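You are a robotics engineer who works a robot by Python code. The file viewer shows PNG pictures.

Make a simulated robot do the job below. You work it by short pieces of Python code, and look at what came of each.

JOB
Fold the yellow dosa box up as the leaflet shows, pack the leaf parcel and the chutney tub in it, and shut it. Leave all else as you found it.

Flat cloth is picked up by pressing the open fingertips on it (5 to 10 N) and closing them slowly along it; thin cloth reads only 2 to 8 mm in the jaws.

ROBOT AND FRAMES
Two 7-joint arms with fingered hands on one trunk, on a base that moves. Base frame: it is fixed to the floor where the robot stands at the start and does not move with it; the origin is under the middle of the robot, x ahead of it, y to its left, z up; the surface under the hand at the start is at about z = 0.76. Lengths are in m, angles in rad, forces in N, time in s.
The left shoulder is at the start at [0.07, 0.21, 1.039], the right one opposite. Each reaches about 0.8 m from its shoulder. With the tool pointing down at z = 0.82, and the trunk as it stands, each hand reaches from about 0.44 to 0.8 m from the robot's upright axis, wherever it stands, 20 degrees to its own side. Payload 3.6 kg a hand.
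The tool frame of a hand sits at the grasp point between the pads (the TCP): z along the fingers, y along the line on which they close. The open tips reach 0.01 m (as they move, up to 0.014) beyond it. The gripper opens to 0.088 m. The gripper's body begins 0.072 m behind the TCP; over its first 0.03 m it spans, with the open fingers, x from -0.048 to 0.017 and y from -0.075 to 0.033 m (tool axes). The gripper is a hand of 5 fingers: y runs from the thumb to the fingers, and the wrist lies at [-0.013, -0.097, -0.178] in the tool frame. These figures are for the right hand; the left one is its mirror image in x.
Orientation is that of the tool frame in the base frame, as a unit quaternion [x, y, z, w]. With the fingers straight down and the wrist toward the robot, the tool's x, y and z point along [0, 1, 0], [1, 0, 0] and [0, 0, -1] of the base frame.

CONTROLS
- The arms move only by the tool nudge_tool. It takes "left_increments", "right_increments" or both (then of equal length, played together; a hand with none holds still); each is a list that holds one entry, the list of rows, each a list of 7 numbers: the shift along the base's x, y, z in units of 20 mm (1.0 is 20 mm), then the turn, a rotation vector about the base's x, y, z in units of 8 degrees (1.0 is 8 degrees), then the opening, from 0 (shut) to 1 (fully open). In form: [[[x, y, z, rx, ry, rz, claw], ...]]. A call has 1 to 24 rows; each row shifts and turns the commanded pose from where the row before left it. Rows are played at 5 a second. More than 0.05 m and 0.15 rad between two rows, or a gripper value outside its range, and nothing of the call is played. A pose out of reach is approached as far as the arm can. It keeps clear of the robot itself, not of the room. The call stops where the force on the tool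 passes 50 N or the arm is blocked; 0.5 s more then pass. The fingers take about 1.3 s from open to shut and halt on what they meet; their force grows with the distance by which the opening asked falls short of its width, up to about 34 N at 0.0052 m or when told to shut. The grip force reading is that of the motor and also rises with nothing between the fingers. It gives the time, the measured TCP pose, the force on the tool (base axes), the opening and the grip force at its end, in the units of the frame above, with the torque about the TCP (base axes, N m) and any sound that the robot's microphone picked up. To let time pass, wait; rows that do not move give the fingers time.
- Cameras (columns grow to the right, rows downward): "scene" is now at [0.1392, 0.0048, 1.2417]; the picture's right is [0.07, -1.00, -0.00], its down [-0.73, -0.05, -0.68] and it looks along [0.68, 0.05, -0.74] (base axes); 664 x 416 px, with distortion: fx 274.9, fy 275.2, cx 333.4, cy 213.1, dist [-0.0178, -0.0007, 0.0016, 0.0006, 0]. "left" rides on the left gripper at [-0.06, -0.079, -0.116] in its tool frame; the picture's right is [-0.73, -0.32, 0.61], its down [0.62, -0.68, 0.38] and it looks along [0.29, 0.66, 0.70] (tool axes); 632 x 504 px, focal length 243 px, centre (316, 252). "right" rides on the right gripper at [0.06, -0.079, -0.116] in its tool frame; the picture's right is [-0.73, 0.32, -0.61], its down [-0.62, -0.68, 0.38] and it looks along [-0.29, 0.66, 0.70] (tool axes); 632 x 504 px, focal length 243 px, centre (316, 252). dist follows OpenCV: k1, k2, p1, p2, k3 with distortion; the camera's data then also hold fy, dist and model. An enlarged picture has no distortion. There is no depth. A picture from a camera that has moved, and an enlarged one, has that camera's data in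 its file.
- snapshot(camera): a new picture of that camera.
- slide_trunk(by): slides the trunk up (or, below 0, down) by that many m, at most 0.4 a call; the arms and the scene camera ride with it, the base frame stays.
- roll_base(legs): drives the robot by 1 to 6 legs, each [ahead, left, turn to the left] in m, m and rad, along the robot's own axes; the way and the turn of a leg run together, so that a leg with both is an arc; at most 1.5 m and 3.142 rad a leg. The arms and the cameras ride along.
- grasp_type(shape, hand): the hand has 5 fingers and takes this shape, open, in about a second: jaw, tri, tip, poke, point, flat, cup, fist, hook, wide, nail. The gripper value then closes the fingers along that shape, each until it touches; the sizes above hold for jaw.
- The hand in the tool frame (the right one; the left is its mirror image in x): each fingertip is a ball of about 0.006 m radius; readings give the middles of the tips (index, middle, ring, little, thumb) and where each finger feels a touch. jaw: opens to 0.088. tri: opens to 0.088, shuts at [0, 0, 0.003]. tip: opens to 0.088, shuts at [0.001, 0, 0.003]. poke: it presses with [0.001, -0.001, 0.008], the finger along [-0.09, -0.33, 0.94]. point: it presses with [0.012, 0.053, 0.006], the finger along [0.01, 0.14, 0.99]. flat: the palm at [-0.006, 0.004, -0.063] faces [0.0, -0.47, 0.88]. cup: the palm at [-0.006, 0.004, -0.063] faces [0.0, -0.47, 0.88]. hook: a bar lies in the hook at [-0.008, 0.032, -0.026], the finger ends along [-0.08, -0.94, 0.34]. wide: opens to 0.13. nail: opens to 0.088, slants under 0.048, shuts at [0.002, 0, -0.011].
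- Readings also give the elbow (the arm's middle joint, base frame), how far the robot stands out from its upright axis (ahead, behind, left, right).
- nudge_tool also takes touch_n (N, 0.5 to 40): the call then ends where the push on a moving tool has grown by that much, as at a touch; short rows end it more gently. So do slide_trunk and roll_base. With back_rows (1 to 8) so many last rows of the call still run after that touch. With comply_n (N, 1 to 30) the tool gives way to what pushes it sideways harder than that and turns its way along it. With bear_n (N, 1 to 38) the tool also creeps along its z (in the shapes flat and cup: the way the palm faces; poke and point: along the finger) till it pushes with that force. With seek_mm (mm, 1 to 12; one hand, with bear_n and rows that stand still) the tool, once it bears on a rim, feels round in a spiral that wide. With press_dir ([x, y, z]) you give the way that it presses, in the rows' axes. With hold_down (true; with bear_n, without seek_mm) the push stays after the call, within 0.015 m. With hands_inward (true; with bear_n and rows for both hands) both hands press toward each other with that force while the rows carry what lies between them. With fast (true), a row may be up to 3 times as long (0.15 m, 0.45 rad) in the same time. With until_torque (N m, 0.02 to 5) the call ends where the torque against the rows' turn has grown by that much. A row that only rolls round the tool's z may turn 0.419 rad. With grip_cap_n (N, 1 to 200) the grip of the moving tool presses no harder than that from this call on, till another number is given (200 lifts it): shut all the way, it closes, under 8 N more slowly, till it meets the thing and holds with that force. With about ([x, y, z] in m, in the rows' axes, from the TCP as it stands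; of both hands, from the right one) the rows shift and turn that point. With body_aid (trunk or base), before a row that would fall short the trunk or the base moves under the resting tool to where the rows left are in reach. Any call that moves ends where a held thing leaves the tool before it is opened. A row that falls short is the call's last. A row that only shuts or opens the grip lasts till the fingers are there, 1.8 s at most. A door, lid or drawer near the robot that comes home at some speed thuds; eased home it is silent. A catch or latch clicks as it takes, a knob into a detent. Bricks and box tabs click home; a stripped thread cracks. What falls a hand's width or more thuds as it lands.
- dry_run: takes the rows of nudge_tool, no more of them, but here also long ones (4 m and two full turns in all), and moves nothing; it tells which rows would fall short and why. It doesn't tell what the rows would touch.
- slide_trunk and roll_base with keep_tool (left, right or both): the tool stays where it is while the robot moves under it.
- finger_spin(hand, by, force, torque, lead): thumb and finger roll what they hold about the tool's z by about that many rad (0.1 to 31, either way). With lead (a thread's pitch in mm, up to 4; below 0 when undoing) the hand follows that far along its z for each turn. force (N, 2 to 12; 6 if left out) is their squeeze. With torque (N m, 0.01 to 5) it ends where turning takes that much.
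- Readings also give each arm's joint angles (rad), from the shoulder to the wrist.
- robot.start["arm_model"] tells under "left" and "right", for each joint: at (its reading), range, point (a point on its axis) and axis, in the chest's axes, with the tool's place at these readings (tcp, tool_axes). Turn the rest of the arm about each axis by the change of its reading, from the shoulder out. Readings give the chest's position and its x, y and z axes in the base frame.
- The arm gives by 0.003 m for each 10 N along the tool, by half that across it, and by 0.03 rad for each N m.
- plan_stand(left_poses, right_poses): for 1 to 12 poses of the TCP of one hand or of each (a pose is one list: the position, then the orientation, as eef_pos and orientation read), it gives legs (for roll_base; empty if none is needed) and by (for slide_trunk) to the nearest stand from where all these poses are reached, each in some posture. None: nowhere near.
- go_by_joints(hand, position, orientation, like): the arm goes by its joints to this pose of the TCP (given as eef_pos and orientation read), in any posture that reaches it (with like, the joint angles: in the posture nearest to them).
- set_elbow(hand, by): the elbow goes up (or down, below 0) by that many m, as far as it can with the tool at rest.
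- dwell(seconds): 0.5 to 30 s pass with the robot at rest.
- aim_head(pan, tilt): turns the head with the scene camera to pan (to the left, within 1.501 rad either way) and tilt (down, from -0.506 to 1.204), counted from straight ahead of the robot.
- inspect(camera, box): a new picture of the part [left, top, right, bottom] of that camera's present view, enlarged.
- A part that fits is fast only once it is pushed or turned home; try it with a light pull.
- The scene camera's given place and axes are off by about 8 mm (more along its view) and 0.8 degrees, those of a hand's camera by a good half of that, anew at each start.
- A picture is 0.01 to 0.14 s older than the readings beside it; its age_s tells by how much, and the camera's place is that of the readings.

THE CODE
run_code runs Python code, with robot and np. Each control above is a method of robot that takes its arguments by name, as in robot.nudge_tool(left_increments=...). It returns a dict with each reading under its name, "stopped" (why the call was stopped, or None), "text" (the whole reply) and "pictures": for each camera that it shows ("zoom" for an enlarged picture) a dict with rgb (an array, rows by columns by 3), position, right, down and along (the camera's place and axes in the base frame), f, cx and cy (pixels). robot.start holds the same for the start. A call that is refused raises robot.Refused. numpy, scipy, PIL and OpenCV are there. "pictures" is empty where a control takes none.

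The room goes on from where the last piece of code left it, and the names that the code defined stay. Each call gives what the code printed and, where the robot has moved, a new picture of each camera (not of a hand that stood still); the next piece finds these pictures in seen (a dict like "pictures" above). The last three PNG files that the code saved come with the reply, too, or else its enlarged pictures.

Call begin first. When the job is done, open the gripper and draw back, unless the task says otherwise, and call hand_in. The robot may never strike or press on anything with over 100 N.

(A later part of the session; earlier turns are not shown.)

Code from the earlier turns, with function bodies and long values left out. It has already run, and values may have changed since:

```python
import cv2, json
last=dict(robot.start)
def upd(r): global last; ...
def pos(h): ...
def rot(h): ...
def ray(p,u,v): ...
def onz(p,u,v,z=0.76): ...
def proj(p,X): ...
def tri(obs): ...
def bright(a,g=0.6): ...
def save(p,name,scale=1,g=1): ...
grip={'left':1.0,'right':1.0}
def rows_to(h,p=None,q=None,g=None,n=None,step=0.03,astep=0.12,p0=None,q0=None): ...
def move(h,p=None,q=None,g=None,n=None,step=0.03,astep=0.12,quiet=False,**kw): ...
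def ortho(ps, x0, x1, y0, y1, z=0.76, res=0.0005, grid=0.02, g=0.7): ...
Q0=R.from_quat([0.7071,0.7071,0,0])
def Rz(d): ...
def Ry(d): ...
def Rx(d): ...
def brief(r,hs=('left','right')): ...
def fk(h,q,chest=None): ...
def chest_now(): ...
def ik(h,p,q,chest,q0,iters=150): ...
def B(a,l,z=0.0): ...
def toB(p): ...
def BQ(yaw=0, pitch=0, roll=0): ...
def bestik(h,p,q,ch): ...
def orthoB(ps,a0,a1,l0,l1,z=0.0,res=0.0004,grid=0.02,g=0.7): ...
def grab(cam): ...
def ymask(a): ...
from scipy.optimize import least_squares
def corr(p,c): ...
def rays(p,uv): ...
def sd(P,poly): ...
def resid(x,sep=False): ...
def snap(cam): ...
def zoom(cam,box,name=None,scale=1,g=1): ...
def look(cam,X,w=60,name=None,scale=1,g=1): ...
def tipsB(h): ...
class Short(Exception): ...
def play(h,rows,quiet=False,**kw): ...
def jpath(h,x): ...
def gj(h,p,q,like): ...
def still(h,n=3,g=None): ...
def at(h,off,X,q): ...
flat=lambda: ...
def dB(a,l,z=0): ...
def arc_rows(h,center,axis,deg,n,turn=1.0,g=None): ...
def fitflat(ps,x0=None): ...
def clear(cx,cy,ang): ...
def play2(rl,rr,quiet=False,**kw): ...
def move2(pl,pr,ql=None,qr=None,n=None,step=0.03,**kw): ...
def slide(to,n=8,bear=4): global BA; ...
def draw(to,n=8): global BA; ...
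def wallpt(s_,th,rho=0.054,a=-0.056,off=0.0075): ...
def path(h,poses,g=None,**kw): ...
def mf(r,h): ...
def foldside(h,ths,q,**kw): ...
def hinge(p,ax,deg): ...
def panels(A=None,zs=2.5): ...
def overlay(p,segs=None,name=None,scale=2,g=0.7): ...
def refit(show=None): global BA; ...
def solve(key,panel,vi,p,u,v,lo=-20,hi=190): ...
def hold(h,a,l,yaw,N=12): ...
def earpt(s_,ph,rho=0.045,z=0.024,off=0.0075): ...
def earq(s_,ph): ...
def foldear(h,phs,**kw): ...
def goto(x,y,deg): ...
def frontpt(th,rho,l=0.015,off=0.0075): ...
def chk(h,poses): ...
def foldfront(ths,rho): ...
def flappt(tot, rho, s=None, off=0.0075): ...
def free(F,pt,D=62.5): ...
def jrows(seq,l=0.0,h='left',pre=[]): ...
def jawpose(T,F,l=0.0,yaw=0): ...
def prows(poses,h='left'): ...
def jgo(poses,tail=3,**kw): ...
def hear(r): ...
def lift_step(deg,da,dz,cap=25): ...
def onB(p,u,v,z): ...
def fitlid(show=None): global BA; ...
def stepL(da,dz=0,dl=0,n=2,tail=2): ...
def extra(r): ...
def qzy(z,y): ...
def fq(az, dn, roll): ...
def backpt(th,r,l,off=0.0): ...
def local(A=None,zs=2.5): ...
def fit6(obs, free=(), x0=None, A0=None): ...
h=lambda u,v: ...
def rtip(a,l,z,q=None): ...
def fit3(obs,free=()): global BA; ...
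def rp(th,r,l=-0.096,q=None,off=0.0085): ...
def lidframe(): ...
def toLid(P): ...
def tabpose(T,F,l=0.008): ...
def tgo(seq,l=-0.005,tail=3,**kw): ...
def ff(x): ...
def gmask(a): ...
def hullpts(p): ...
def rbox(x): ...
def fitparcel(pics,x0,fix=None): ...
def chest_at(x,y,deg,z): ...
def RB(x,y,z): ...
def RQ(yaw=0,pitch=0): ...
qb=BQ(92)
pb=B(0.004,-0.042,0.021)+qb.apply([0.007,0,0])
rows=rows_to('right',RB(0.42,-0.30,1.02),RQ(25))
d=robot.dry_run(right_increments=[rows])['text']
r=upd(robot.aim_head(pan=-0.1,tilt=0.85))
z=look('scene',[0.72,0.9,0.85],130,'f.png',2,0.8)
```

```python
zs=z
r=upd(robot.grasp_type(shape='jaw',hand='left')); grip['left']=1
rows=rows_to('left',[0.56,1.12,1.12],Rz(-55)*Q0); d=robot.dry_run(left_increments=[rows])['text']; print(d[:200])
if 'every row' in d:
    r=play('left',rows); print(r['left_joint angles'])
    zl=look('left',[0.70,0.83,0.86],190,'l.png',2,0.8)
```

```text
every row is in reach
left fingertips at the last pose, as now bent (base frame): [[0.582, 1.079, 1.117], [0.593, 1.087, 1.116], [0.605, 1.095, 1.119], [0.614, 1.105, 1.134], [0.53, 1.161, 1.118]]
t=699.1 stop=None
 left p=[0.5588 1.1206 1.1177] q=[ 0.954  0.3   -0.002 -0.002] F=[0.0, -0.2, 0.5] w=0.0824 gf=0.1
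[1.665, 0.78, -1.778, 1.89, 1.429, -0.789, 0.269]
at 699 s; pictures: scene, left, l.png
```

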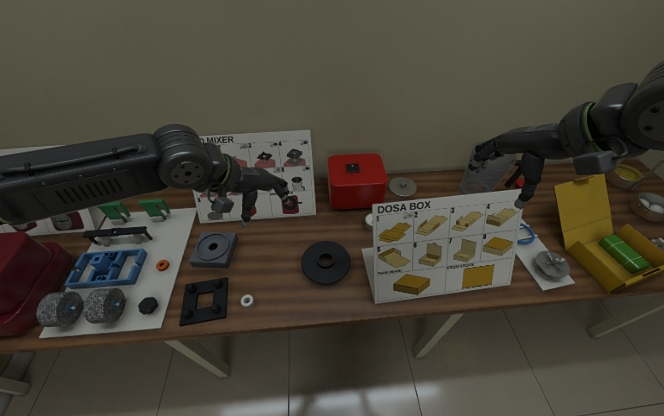

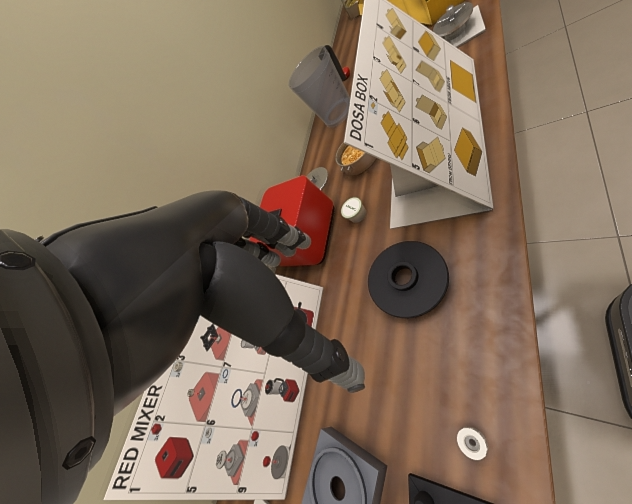

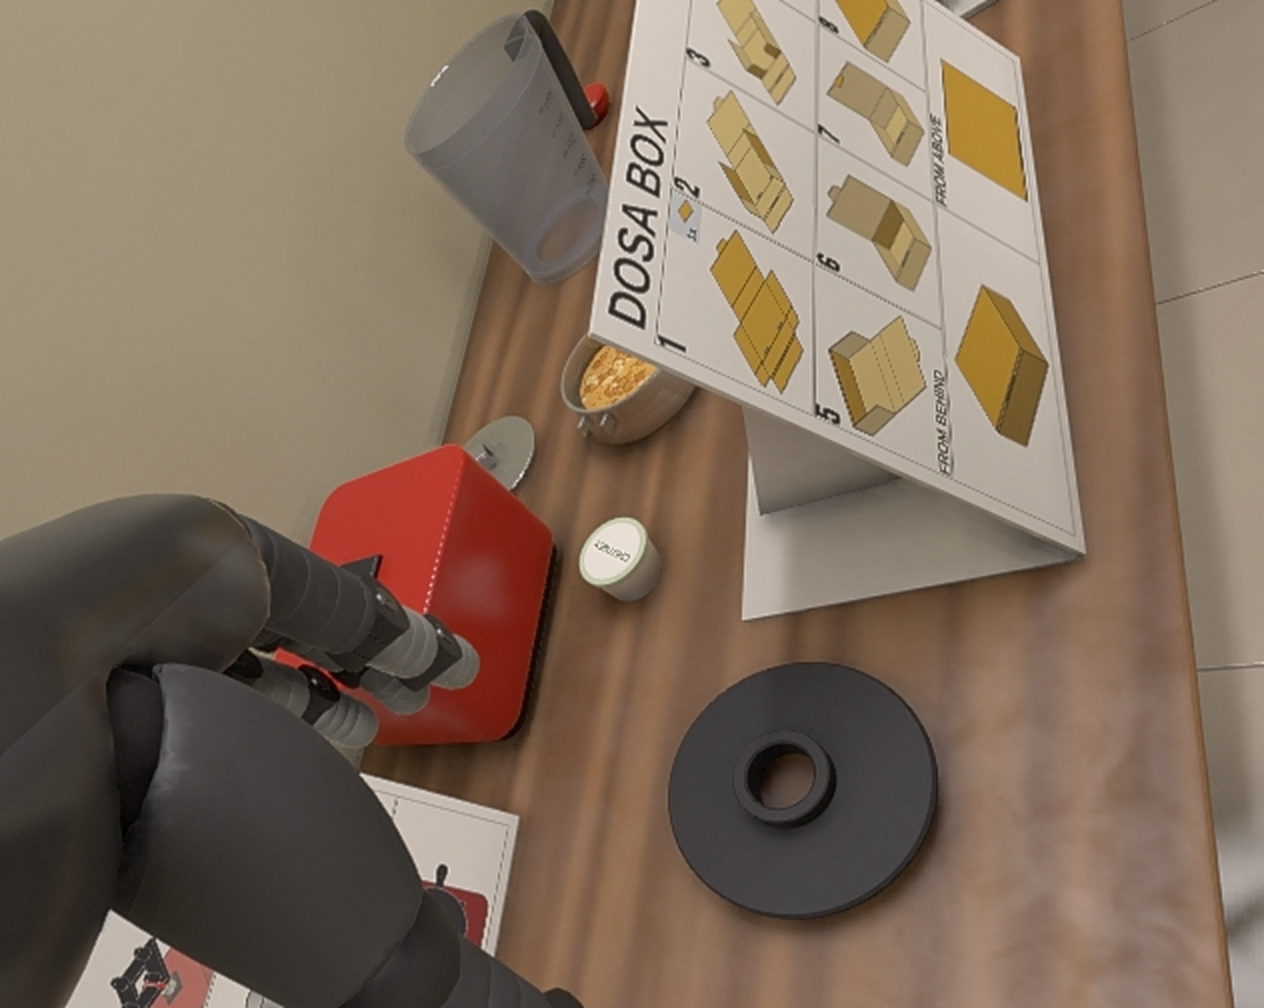

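```python
T=lambda a,b: tri([(zs,*h(*a)),(zl,*h(*b))])
print('leaflet TL',T((766,332),(589,334)))
print('leaflet BL',onz(zl,*h(1085,553),0.765),'base rear-left',T((711,557),(743,620)))
print('fin base rear',onz(zl,*h(761,515),0.764))
print('mixer leaflet BR',T((484,386),(519,815)))
print('mixer bottom front',onz(zl,*h(557,548),0.762),onz(zl,*h(518,736),0.762),onz(zs,*h(580,364),0.762))
print('mixer top front right',T((838,222),(460,447)), 'knob',T((632,127),(381,555)))
print('black lid hub',T((531,607),(781,777)))
print('curry pot pins',onz(zl,*h(590,428),0.81))
zt=look('left',[0.756,0.83,0.785],40,'l.png',2,1)
for H in (0.79,0.795,0.80): print(H,onz(zl,*h(613,551),H))
```

```text
leaflet TL (array([0.6216, 0.8787, 1.0299]), [np.float64(0.000474453098159864), np.float64(0.000474453098159843)])
leaflet BL [0.4729 0.8749 0.765 ] base rear-left (array([0.6609, 0.8779, 0.7727]), [np.float64(0.00011799081645167391), np.float64(0.00011799081645184958)])
fin base rear [0.653  0.7897 0.764 ]
mixer leaflet BR (array([0.8259, 1.007 , 0.7783]), [np.float64(0.00027165571734964755), np.float64(0.0002716557173496427)])
mixer bottom front [0.8355 0.7624 0.762 ] [0.8507 0.9358 0.762 ] [0.8496 0.9333 0.762 ]
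mixer top front right (array([0.8217, 0.7655, 0.9066]), [np.float64(0.0009960782936033763), np.float64(0.0009960782936033964)]) knob (array([0.8121, 0.9054, 0.9873]), [np.float64(0.018443603369876185), np.float64(0.018443603369876077)])
black lid hub (array([0.6242, 1.001 , 0.8014]), [np.float64(0.00041217637933762624), np.float64(0.00041217637933757984)])
curry pot pins [0.7792 0.6917 0.81  ]
0.79 [0.7587 0.8046 0.79  ]
0.795 [0.7553 0.8086 0.795 ]
0.8 [0.752  0.8125 0.8   ]
at 699 s; pictures: l.png
```

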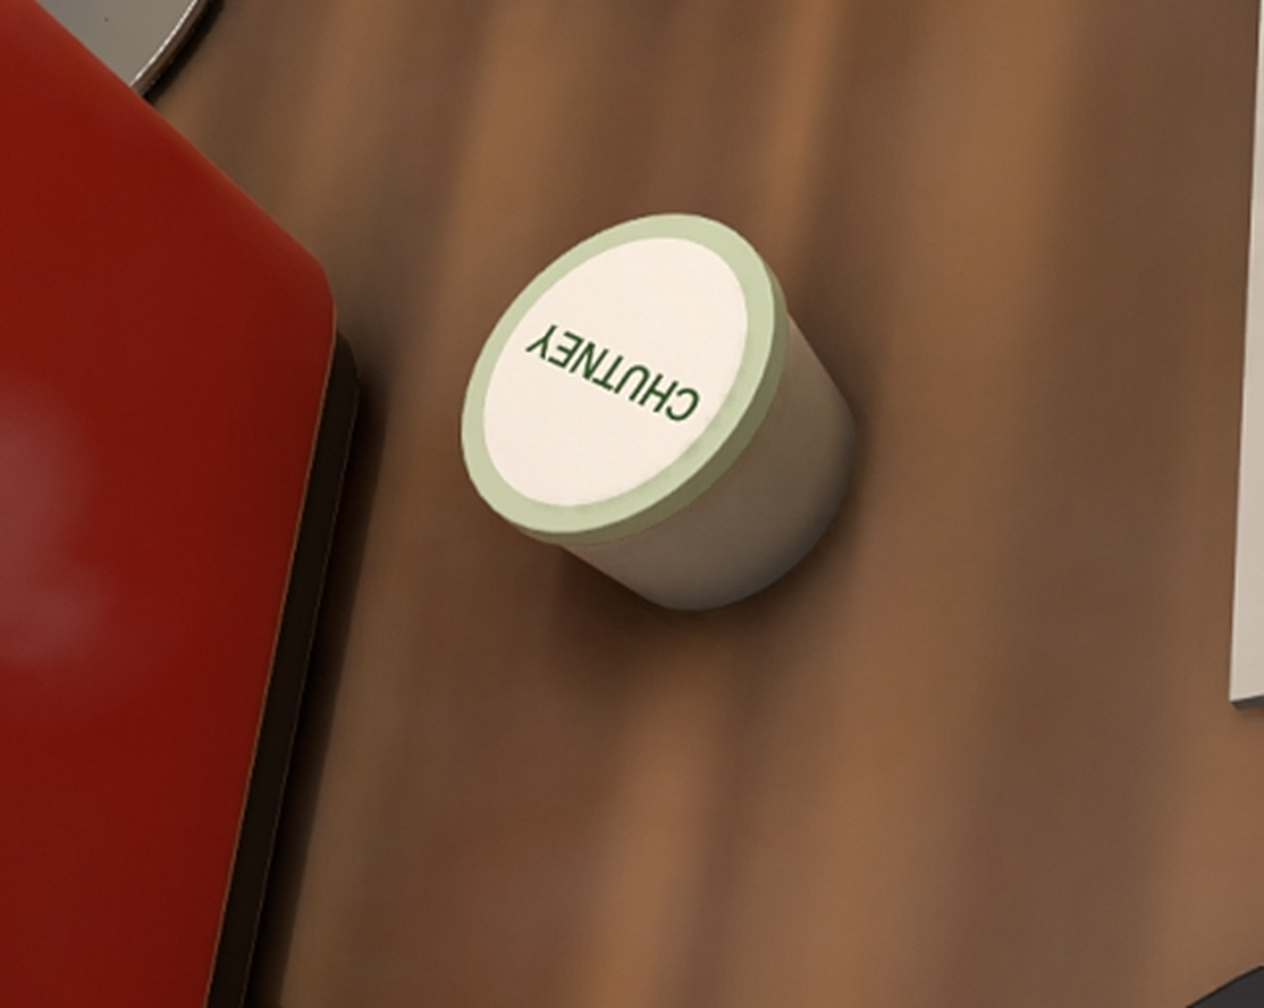

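```python
def segd(a,b,c,d,n=25):
    A=np.linspace(a,b,n)[:,None]; C=np.linspace(c,d,n)[None]; return np.linalg.norm(A-C,axis=2).min()
LT=np.array([0.6216,0.8787,1.03]); LB=np.array([0.473,0.875,0.765]); LT2=np.array([0.627,0.46,1.03])
qt=Rz(-86)*Q0; pt=np.array([0.750,0.812,0.782])
xl=last['left_joint angles']
for st in [(0.16,1.0,-25,1.15),(0.16,1.05,-30,1.15),(0.15,1.1,-35,1.15),(0.15,1.1,-35,1.22),(0.12,1.05,-40,1.2),(0.15,1.15,-45,1.2),(0.12,0.95,-35,1.2)]:
    print(st); x=xl
    for p,q in [(np.array([0.68,1.02,0.98]),Rz(-80)*Q0),(pt+[0,0,0.08],qt),(pt,qt)]:
        x,e,m,pts=ik('left',p,q,chest_at(*st),x,60); print('  ',x.round(2),'%.4f %.2f'%(e,m),'elbow',pts[3].round(2),'clear %.3f'%min(segd(pts[3],pts[5],LT,LB),segd(pts[3],pts[5],LT,LT2)))
```

```text
(0.16, 1.0, -25, 1.15)
   [ 1.56  1.29 -1.53  2.02  1.74 -0.97 -0.28] 0.0000 0.44 elbow [0.53 1.37 1.15] clear 0.276
   [ 1.28  0.51 -1.43  1.22  1.61 -0.89 -0.47] 0.0000 0.53 elbow [0.61 1.16 1.07] clear 0.132
   [ 1.09  0.42 -1.32  1.05  1.54 -0.83 -0.62] 0.0000 0.58 elbow [0.59 1.14 1.02] clear 0.140
(0.16, 1.05, -30, 1.15)
   [ 1.56  1.28 -1.54  2.05  1.66 -0.95 -0.13] 0.0000 0.46 elbow [0.57 1.39 1.15] clear 0.276
   [ 1.28  0.5  -1.42  1.17  1.58 -0.87 -0.41] 0.0000 0.54 elbow [0.62 1.17 1.07] clear 0.134
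   [ 1.1   0.41 -1.31  0.99  1.51 -0.81 -0.57] 0.0000 0.60 elbow [0.6  1.15 1.02] clear 0.142
(0.15, 1.1, -35, 1.15)
   [ 1.57  1.26 -1.55  2.02  1.6  -0.95 -0.04] 0.0000 0.47 elbow [0.59 1.4  1.15] clear 0.276
   [ 1.28  0.46 -1.4   1.03  1.59 -0.87 -0.43] 0.0000 0.54 elbow [0.62 1.16 1.07] clear 0.133
   [ 1.11  0.35 -1.27  0.83  1.52 -0.82 -0.61] 0.0000 0.60 elbow [0.59 1.14 1.03] clear 0.140
(0.15, 1.1, -35, 1.22)
   [ 1.38  1.25 -1.56  2.    1.47 -0.8  -0.04] 0.0000 0.52 elbow [0.59 1.39 1.2 ] clear 0.276
   [ 1.15  0.38 -1.34  0.86  1.57 -0.8  -0.58] 0.0000 0.61 elbow [0.6  1.15 1.11] clear 0.131
   [ 1.03  0.14 -1.1   0.4   1.57 -0.77 -0.98] 0.0000 0.36 elbow [0.56 1.09 1.07] clear 0.119
(0.12, 1.05, -40, 1.2)
   [ 1.42  1.52 -1.55  1.99  1.69 -0.83 -0.3 ] 0.0000 0.52 elbow [0.54 1.37 1.19] clear 0.276
   [ 1.15  0.69 -1.35  1.09  1.65 -0.8  -0.58] 0.0000 0.61 elbow [0.6  1.15 1.1 ] clear 0.131
   [ 0.97  0.54 -1.17  0.83  1.61 -0.77 -0.8 ] 0.0000 0.64 elbow [0.57 1.12 1.05] clear 0.130
(0.15, 1.15, -45, 1.2)
   [ 1.43  1.39 -1.56  2.06  1.43 -0.83  0.09] 0.0000 0.45 elbow [0.62 1.4  1.19] clear 0.276
   [ 1.18  0.55 -1.36  0.97  1.56 -0.78 -0.43] 0.0000 0.63 elbow [0.63 1.16 1.1 ] clear 0.135
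   [ 1.02  0.38 -1.17  0.66  1.54 -0.73 -0.71] 0.0000 0.63 elbow [0.59 1.13 1.06] clear 0.135
(0.12, 0.95, -35, 1.2)
   [ 1.42  1.64 -1.57  1.95  1.89 -0.87 -0.62] 0.0000 0.54 elbow [0.48 1.33 1.2 ] clear 0.276
   [ 1.13  0.84 -1.37  1.26  1.72 -0.8  -0.66] 0.0000 0.61 elbow [0.59 1.14 1.11] clear 0.128
   [ 0.91  0.7  -1.19  1.05  1.67 -0.78 -0.85] 0.0000 0.64 elbow [0.57 1.11 1.06] clear 0.127
at 699 s; pictures: none, as the robot has not moved
```

```python
rows=rows_to('left',RB(0.42,0.36,1.17),RQ(-47)); d=robot.dry_run(left_increments=[rows])['text']; print(d[:100])
r=play('left',rows); print(r['left_joint angles'])
r=upd(robot.grasp_type(shape='tri',hand='left')); grip['left']=1; print(r['left_fingertips'])
r=goto(0.12,1.0,-33); print(pos('left'),pos('right'),r['left_elbow'])
r=upd(robot.slide_trunk(by=float(1.19-r['chest position'][2]))); print(r['stopped'],r['chest position'],pos('left'),pos('right'))
r=upd(robot.aim_head(pan=0.25,tilt=0.75))
zt1=look('left',pt,50,'l.png',1.5)
```

```text
every row is in reach
left fingertips at the last pose, as now bent (base frame): [[0.508, 1.368, 1.
t=702.5 stop=None
 left p=[0.4843 1.408  1.1744] q=[0.94  0.34  0.004 0.003] F=[-0.8, -0.5, 0.4] w=0.0824 gf=0.1
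[1.714, 1.618, -1.635, 1.981, 1.906, -1.063, -0.532]
[[-0.0075, 0.049, 0.0022], [0.0071, 0.0499, 0.003], [0.0211, -0.0056, -0.0438], [0.0307, -0.0077, -0.0472], [0.0002, -0.0501, 0.001]]
None [0.1179, 0.9997, -0.589] [0.1198, 0.9972, 1.3285]
[0.6727 1.0628 1.1747] [0.2985 0.5181 1.2432] [0.4758, 1.3839, 1.3282]
None [0.1191, 0.998, 1.1901] [0.6723 1.0632 1.0353] [0.298  0.5172 1.1042]
at 710 s; pictures: scene, right, left, l.png
```

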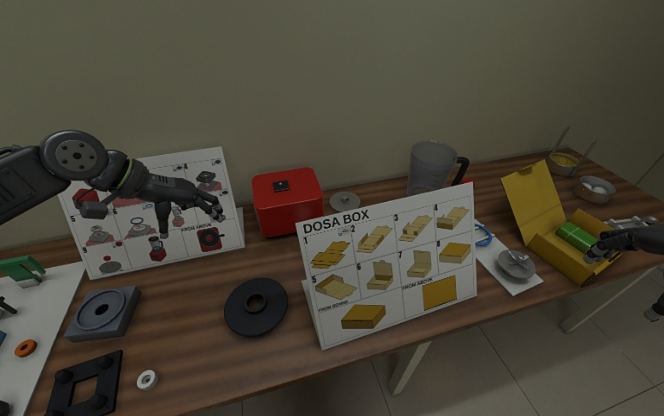

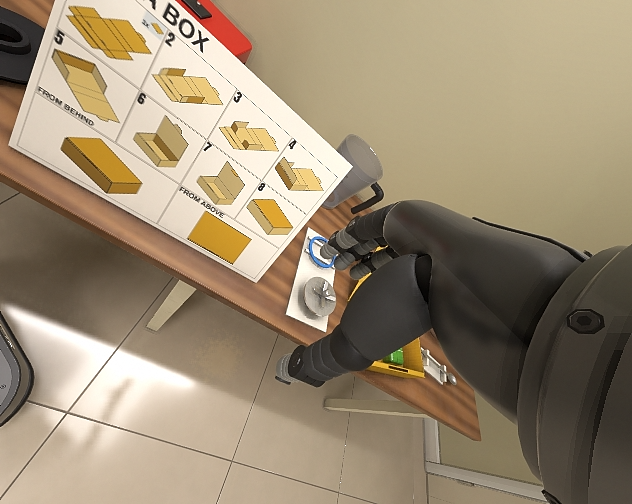

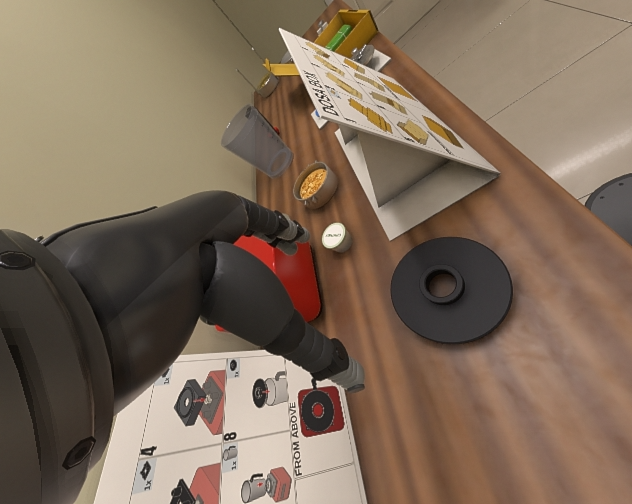

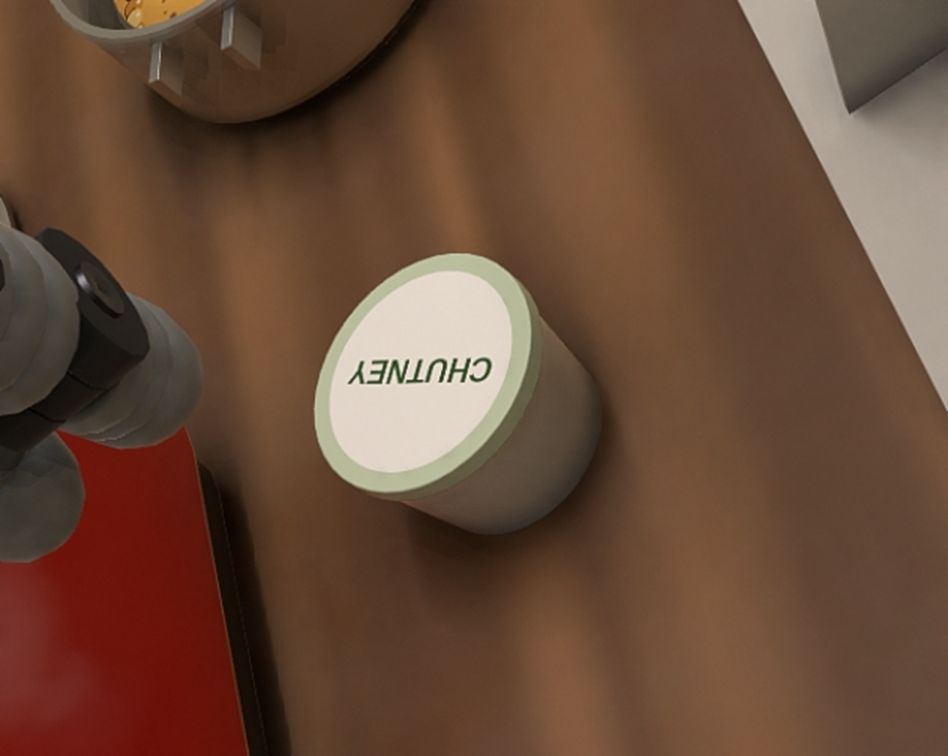

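```python
def lidpts(p):
    a=p['rgb'].astype(int); m=((a.min(2)>0.75*np.percentile(a.min(2),99.5))&(a[...,2]>0.86*a[...,1])).astype(np.uint8)
    m=cv2.morphologyEx(m,cv2.MORPH_OPEN,np.ones((3,3),np.uint8))
    cs,_=cv2.findContours(m,cv2.RETR_EXTERNAL,cv2.CHAIN_APPROX_NONE)
    c0=proj(p,TUB)[0]; cs=[c for c in cs if cv2.contourArea(c)>800]
    c=max(cs,key=lambda c: cv2.pointPolygonTest(c,(float(c0[0]),float(c0[1])),True)); return c[:,0].astype(float)
def fittub(pics):
    global TUB
    cs=[lidpts(p)[::4] for p in pics]
    def f(x):
        e=[]
        for p,c in zip(pics,cs):
            d=rays(p,c); X=p['position']+d*((x[2]-p['position'][2])/d[:,2])[:,None]; e.append((np.linalg.norm(X[:,:2]-x[:2],axis=1)-x[3])*1000)
        return np.concatenate(e)
    s=least_squares(f,np.r_[TUB,0.022],x_scale=.003,loss='soft_l1',f_scale=0.3); TUB=s.x[:3]; print(s.x.round(4),np.abs(s.fun).mean().round(2)); return s.x
TUB=np.array([0.752,0.812,0.80])
r=move('left',[0.725,0.97,0.93],Rz(-84)*Q0,quiet=True); print(r['left_joint angles'],r['left_elbow'])
zt2=look('left',TUB,60)
fittub([zt1,zt2])
r=move('left',[0.74,0.87,0.875],qt,touch_n=3); print(r['left_joint angles'],r['left_elbow'])
zt3=look('left',TUB,90,'l.png',1.5)
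fittub([zt1,zt2,zt3]); fittub([zt2,zt3])
```

```text
[1.518, 1.232, -1.758, 1.667, 1.908, -0.771, -0.632] [0.5553, 1.297, 1.1782]
[0.7525 0.8173 0.8039 0.0237] 0.55
t=716.8 stop=None
 left p=[0.7415 0.8713 0.8707] q=[ 0.999  0.035 -0.002 -0.001] F=[-0.9, 0.0, 0.3] w=0.0882 gf=0.0
[1.374, 0.883, -1.726, 1.351, 1.918, -0.686, -0.667] [0.5915, 1.1967, 1.1464]
[0.7569 0.8074 0.7935 0.0247] 0.51
[0.7562 0.8089 0.7956 0.0245] 0.25
at 717 s; pictures: scene, left, l.png
```

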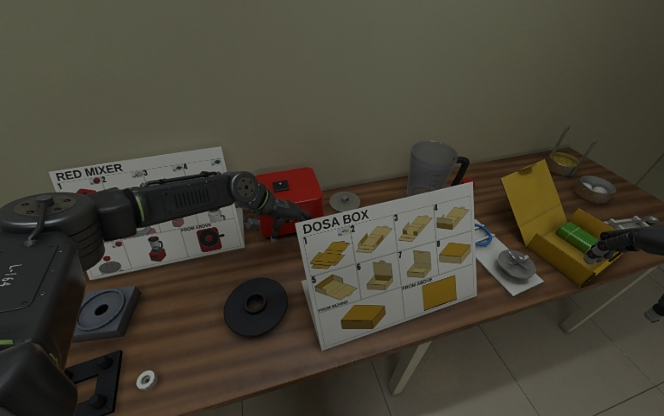

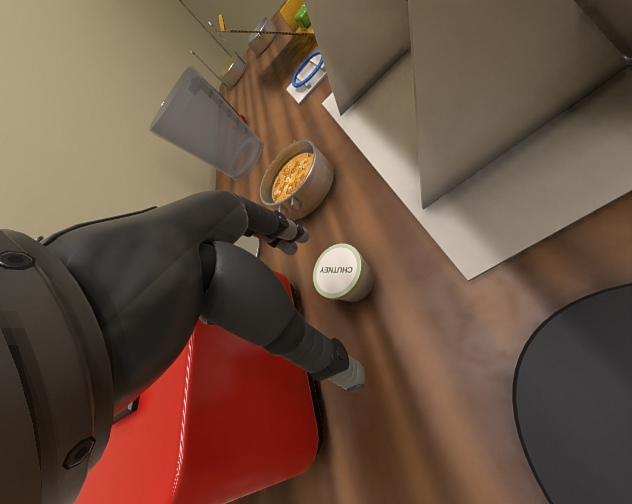

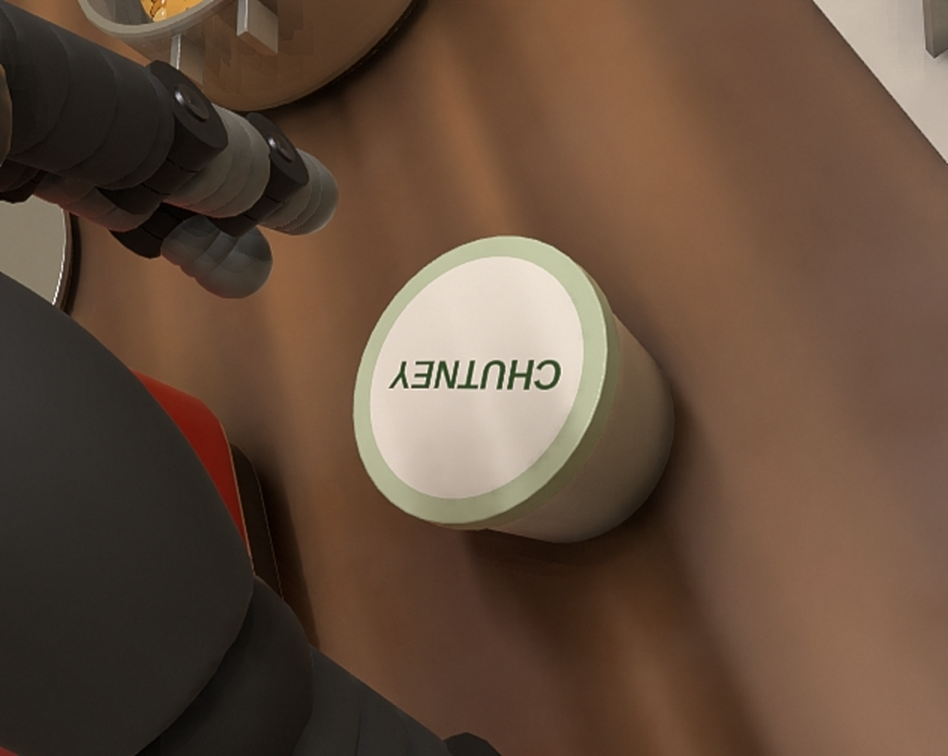

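```python
qt=Rz(-88)*Q0
r=move('left',[0.754,0.811,0.84],qt,step=0.02,touch_n=3)
zt4=look('left',TUB,130,'l.png',1.5)
x=fittub([zt2,zt3,zt4]); x=fittub([zt3,zt4])
```

```text
t=721.1 stop=None
 left p=[0.7545 0.8121 0.8422] q=[ 1.     0.017  0.002 -0.001] F=[-0.8, -0.6, 0.0] w=0.0882 gf=0.0
[0.7556 0.8107 0.7976 0.0241] 2.47
[0.7528 0.8162 0.8059 0.0227] 3.37
at 721 s; pictures: scene, left, l.png
```

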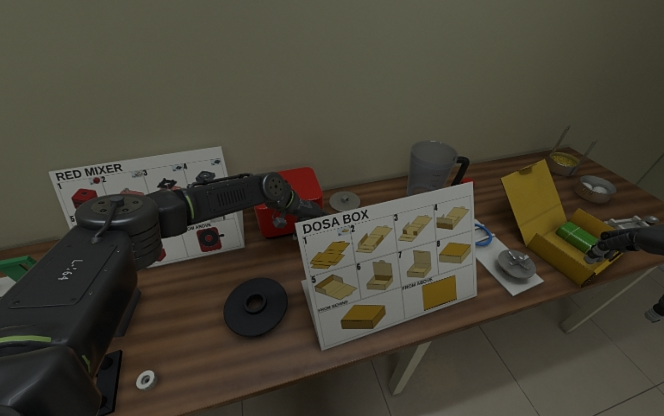

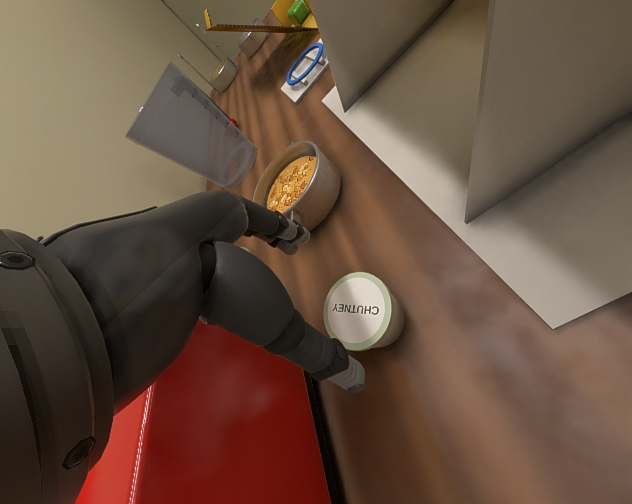

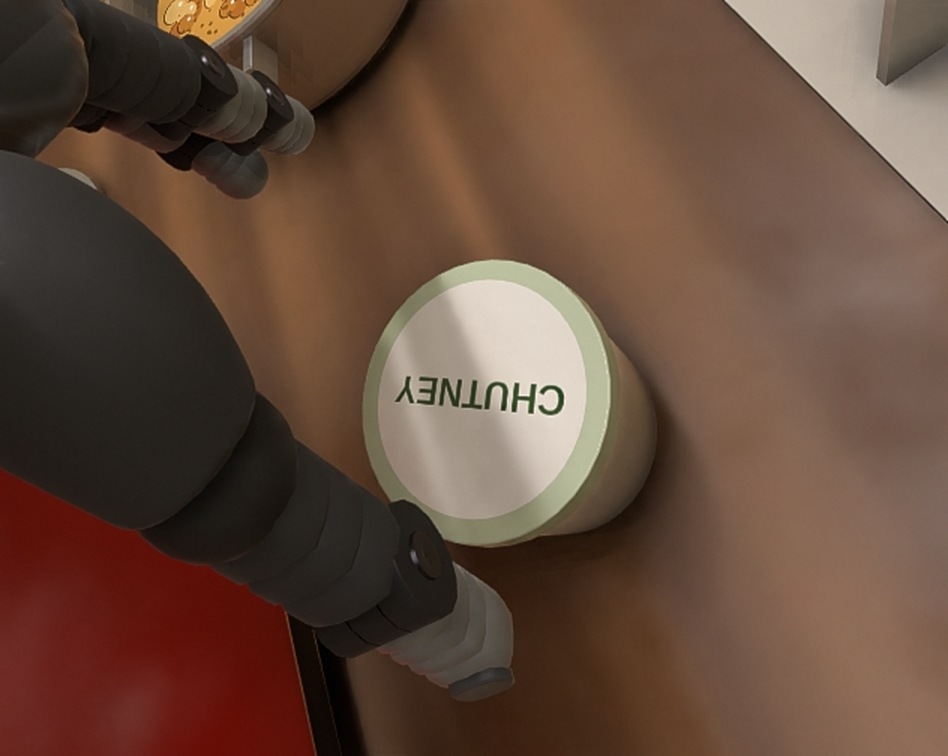

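```python
c=onz(zt4,483/1.5,399/1.5,0.797); print(c)
TUB=np.array([0.755,0.8115,0.797]); TUB[:2]=(TUB[:2]+c[:2])/2
r=move('left',[TUB[0],TUB[1],0.785],qt,step=0.012,touch_n=2); print(extra(r))
look('left',TUB,160,'l.png',1.5)
```

```text
[0.7559 0.814  0.797 ]
t=724.0 stop=None
 left p=[0.7538 0.8107 0.7839] q=[1.    0.017 0.002 0.   ] F=[-0.2, 0.2, -0.3] w=0.0882 gf=0.0
[]
at 724 s; pictures: scene, left, l.png
```

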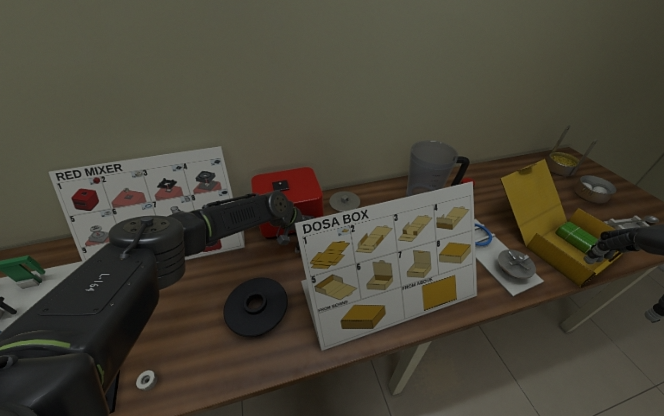

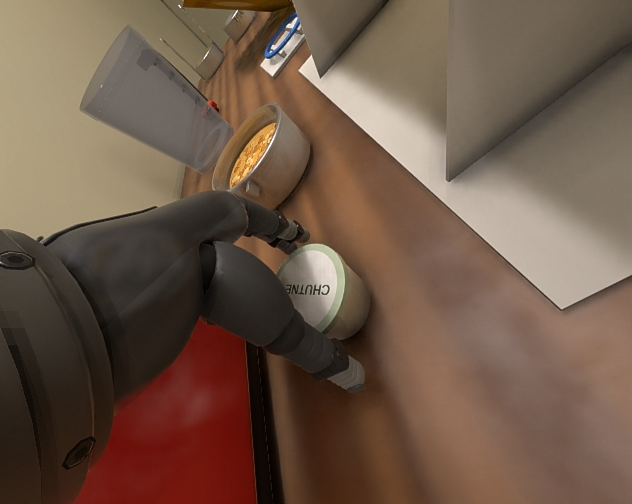

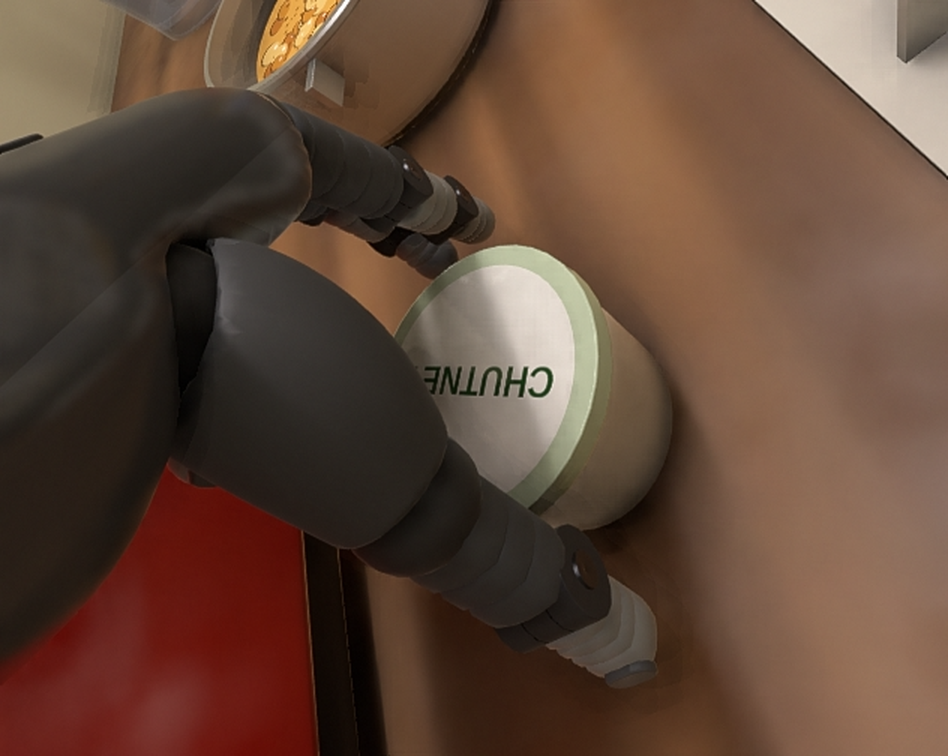

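```python
print(onz(seen['left'],307,287,0.797))
r=play('left',still('left',6,0.0),grip_cap_n=9); grip['left']=0.0
r=move('left',pos('left')+[0,0,0.02],step=0.008,quiet=True)
r=play('left',still('left',3)); print(extra(r))
look('left',pos('left'),160,'l.png',1.5)
```

```text
[0.7521 0.8093 0.797 ]
t=727.0 stop=None
 left p=[0.7541 0.811  0.7835] q=[ 1.     0.017  0.002 -0.001] F=[-0.7, 0.3, -0.1] w=0.0451 gf=9.2
  | left_mean force: [0.01, -0.14, 0.12]
  | left_touch: [[-0.0068, 0.0247, 0.0033], [0.0061, 0.0255, 0.0022], -, -, [-0.001, -0.0258, -0.001]]
  | right_mean force: [-0.15, 0.02, -0.11]
t=728.9 stop=None
 left p=[0.7551 0.8121 0.8038] q=[ 1.     0.017  0.003 -0.001] F=[0.4, 0.6, 0.0] w=0.0447 gf=8.8
  | left_mean force: [-0.24, -0.13, -0.34]
  | left_touch: [[-0.0076, 0.0249, 0.0034], [0.006, 0.0242, 0.0032], -, -, [-0.0005, -0.0242, 0.0001]]
  | right_mean force: [0.11, -0.11, 0.19]
[]
at 729 s; pictures: scene, left, l.png
```

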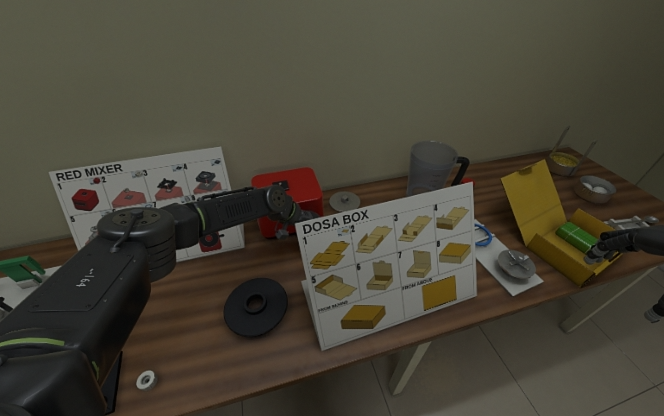

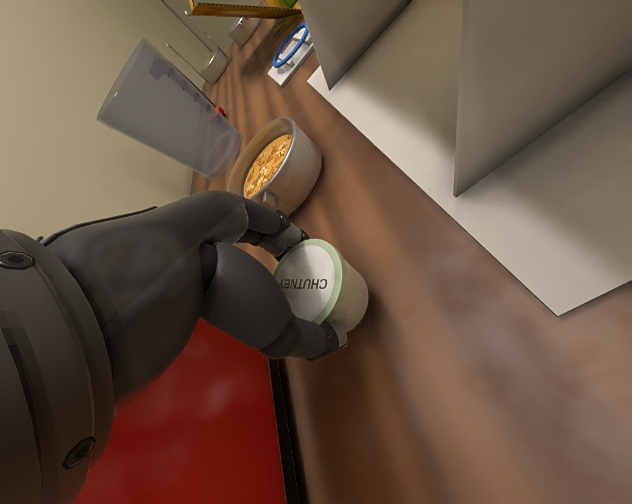

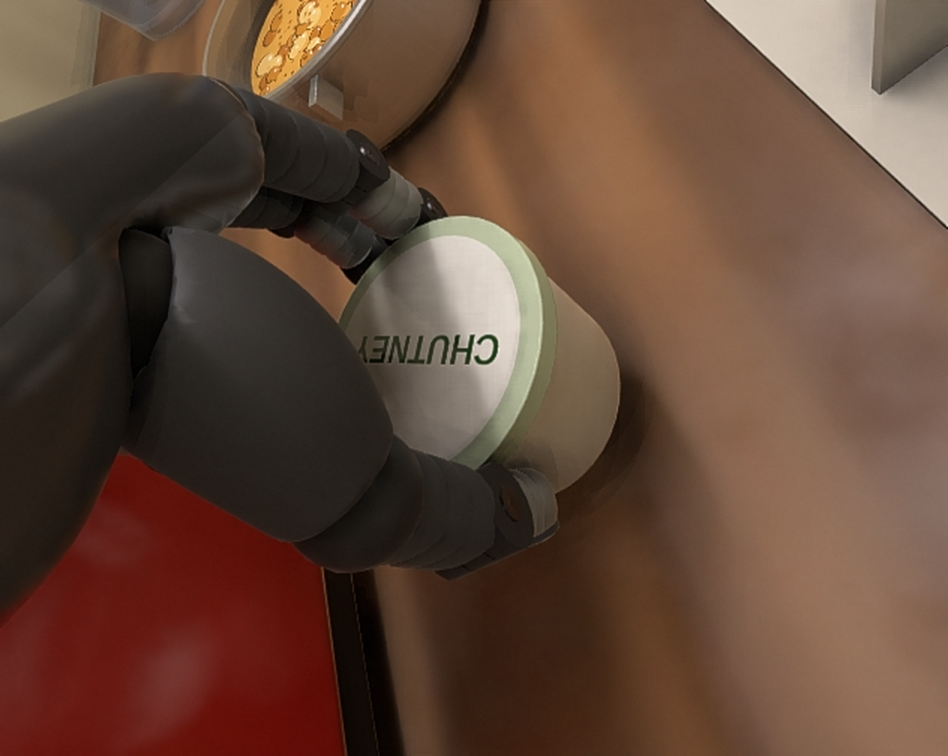

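```python
r=path('left',[(np.array([0.75,0.815,0.86]),qt),(np.array([0.74,0.87,0.885]),qt),(np.array([0.72,0.97,0.94]),Rz(-84)*Q0),(np.array([0.66,1.06,1.035]),Rz(-78)*Q0)]); brief(r,('left',)); print(extra(r))
if not r['stopped']:
    r=upd(robot.slide_trunk(by=0.14)); print(r['stopped'],pos('left'),pos('right'),r['left_grip_width'])
    r=upd(robot.roll_base(legs=[[-0.12,-0.03,0.0],[0,0,float(np.radians(36))]])); print(r['stopped'],r['robot x, y, heading'],pos('left'),pos('right'),r['left_grip_width'],extra(r))
    r=upd(robot.aim_head(pan=-0.6,tilt=0.85))
```

```text
t=734.2 stop=None
 left p=[0.6611 1.0609 1.0359] q=[ 0.995  0.104 -0.003  0.001] F=[0.6, -1.1, -0.3] w=0.0446 gf=8.9
  | left_touch: [[-0.0067, 0.0251, 0.0033], [0.0063, 0.0252, 0.003], -, -, [-0.0015, -0.0251, 0.0]]
[]
None [0.6621 1.0588 1.1746] [0.2996 0.5181 1.2447] 0.0446
None [-0.0019, 1.0406, 0.017] [0.4099 1.4029 1.1755] [0.4226 0.7509 1.2452] 0.0448 []
at 741 s; pictures: scene, right, left
```

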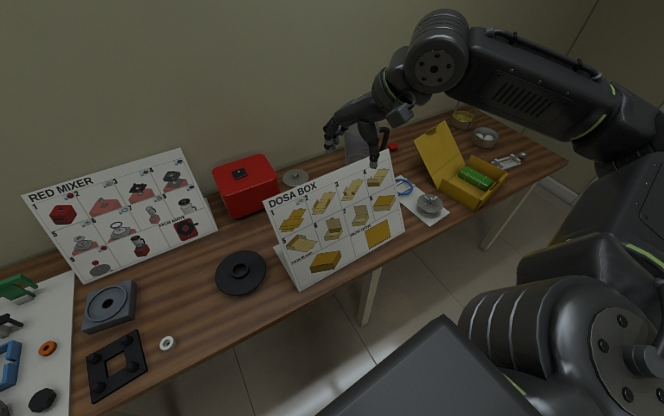

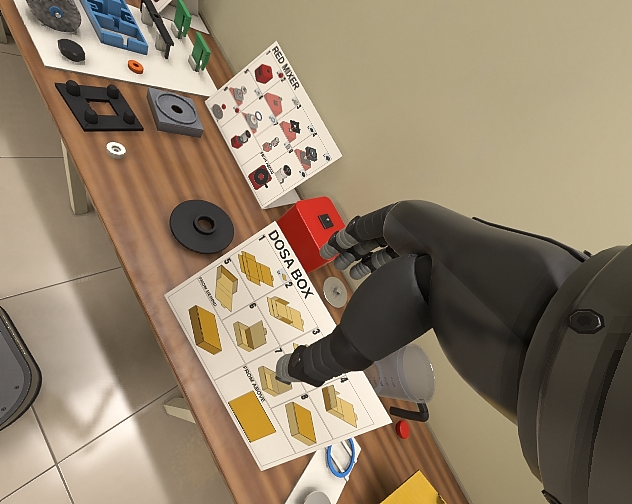

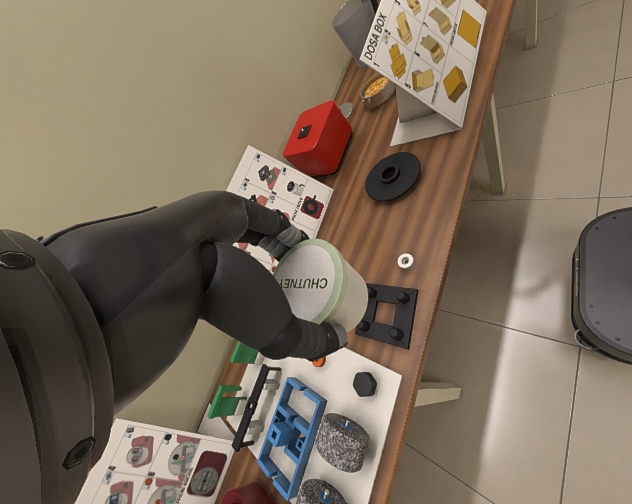

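```python
r=goto(-0.02,-0.02,9); print(pos('left'),r['left_grip_width'],extra(r))
r=upd(robot.slide_trunk(by=float(1.11-r['chest position'][2]))); print(r['stopped'],pos('left'),pos('right'),r['left_grip_width'])
r=upd(robot.aim_head(pan=0,tilt=0.85))
z=look('scene',B(0.05,0,0.08),140); overlay(z,None,'f.png',2)
```

```text
None [-0.0183, -0.0, 0.161] [-0.0163, 0.0058, 1.3287]
[0.3402 0.4196 1.1752] 0.0445 []
None [0.3398 0.4186 0.9562] [ 0.4419 -0.2256  1.0254] 0.0451
at 752 s; pictures: scene, right, left, f.png
```

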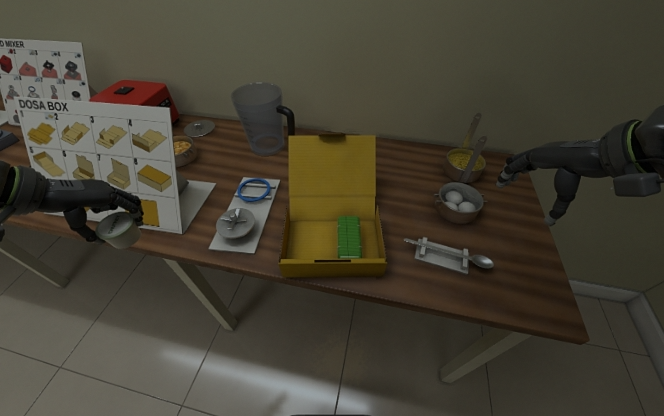

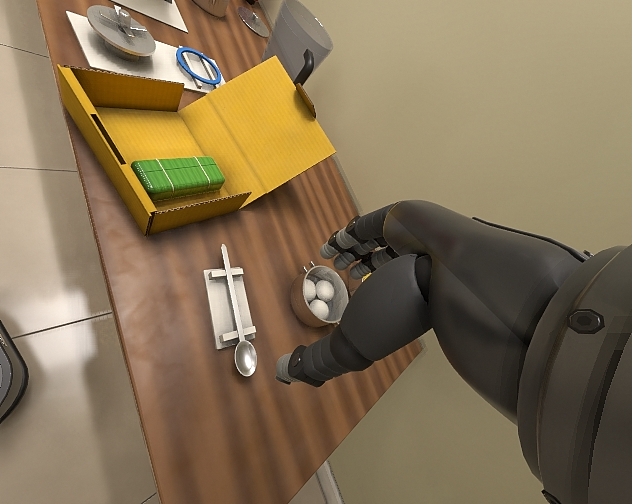

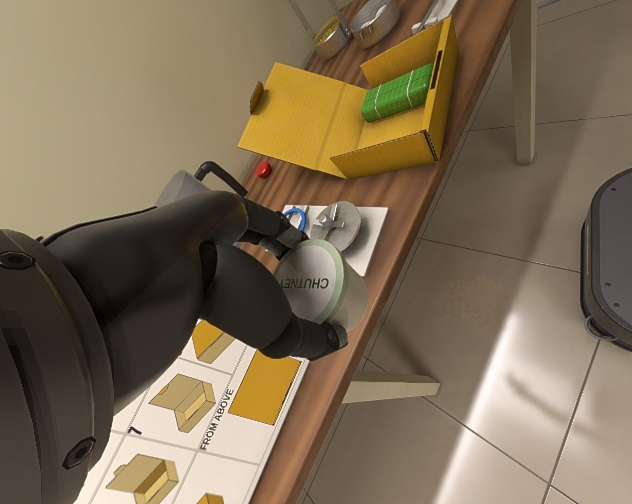

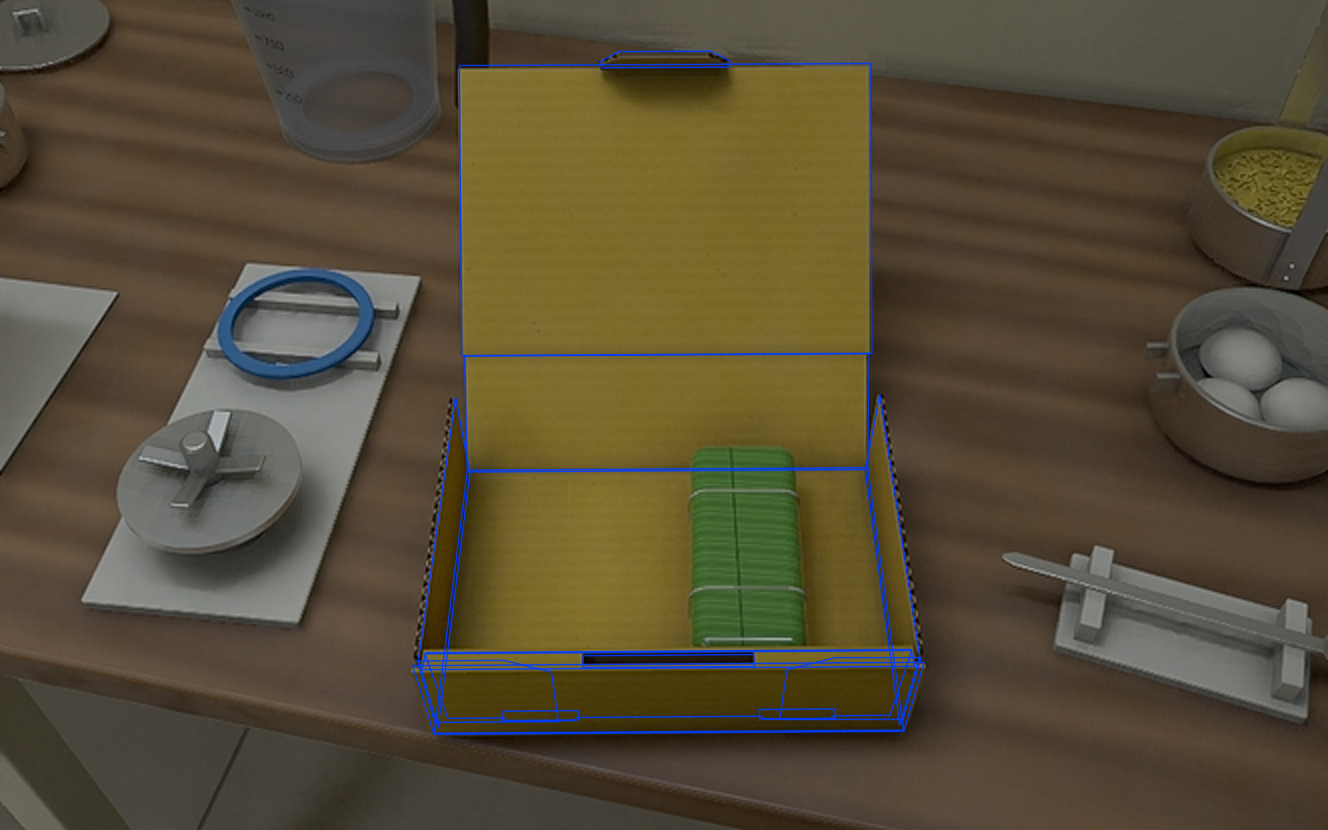

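```python
q=BQ(-50); p=B(0.018,0.045,0.0245)
poses=[(B(-0.09,0.20,0.17),BQ(-48)),(p+[0,0,0.10],q)]
rows=[];pp,qq=pos('left'),rot('left')
for p_,q_ in poses+[(p,q)]: rows+=rows_to('left',p_,q_,None,None,step=0.03,p0=pp,q0=qq); pp,qq=p_,q_
d=robot.dry_run(left_increments=[rows[:24]])['text']; print(len(rows),d[:100])
if 'every row' in d:
    r=path('left',poses); print(extra(r),r['left_grip_width'])
    r=move('left',p+[0,0,0.012],q,step=0.02,touch_n=3); print(extra(r))
    if not r['stopped']:
        r=move('left',p+[0,0,-0.008],q,n=10,touch_n=1.5); print(extra(r))
    look('left',pos('left'),220,'l.png',1.5)
```

```text
17 every row is in reach
left fingertips at the last pose, as now bent (base frame): [[0.519, 0.101, 0.
[] 0.0446
t=761.4 stop=None
 left p=[0.4971 0.1284 0.8005] q=[ 0.909  0.417  0.001 -0.001] F=[0.0, 0.3, -1.9] w=0.0446 gf=9.2
  | left_touch: [[-0.0057, 0.0242, 0.0024], [0.0054, 0.0257, 0.0033], -, -, [0.0002, -0.0246, 0.0015]]
[]
t=763.5 stop=stopped in row 8 (left hand): the force on the tool changed by as much as was asked; the commanded pose now lies on the row's line, as far along as the tool got
 left p=[0.5005 0.1269 0.7855] q=[ 0.909  0.417  0.001 -0.001] F=[0.3, -0.2, 0.7] w=0.0446 gf=8.9
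  | left_touch: [[-0.006, 0.0254, 0.0027], [0.0059, 0.0256, 0.0028], -, -, [0.0, -0.025, 0.0015]]
  | stopped in row 8 (left hand): the force on the tool changed by as much as was asked; the commanded pose now lies on the row's line, as far along as the tool got
["stopped in row 8 (left hand): the force on the tool changed by as much as was asked; the commanded pose now lies on the row's line, as far along as the tool got"]
at 764 s; pictures: scene, left, l.png
```

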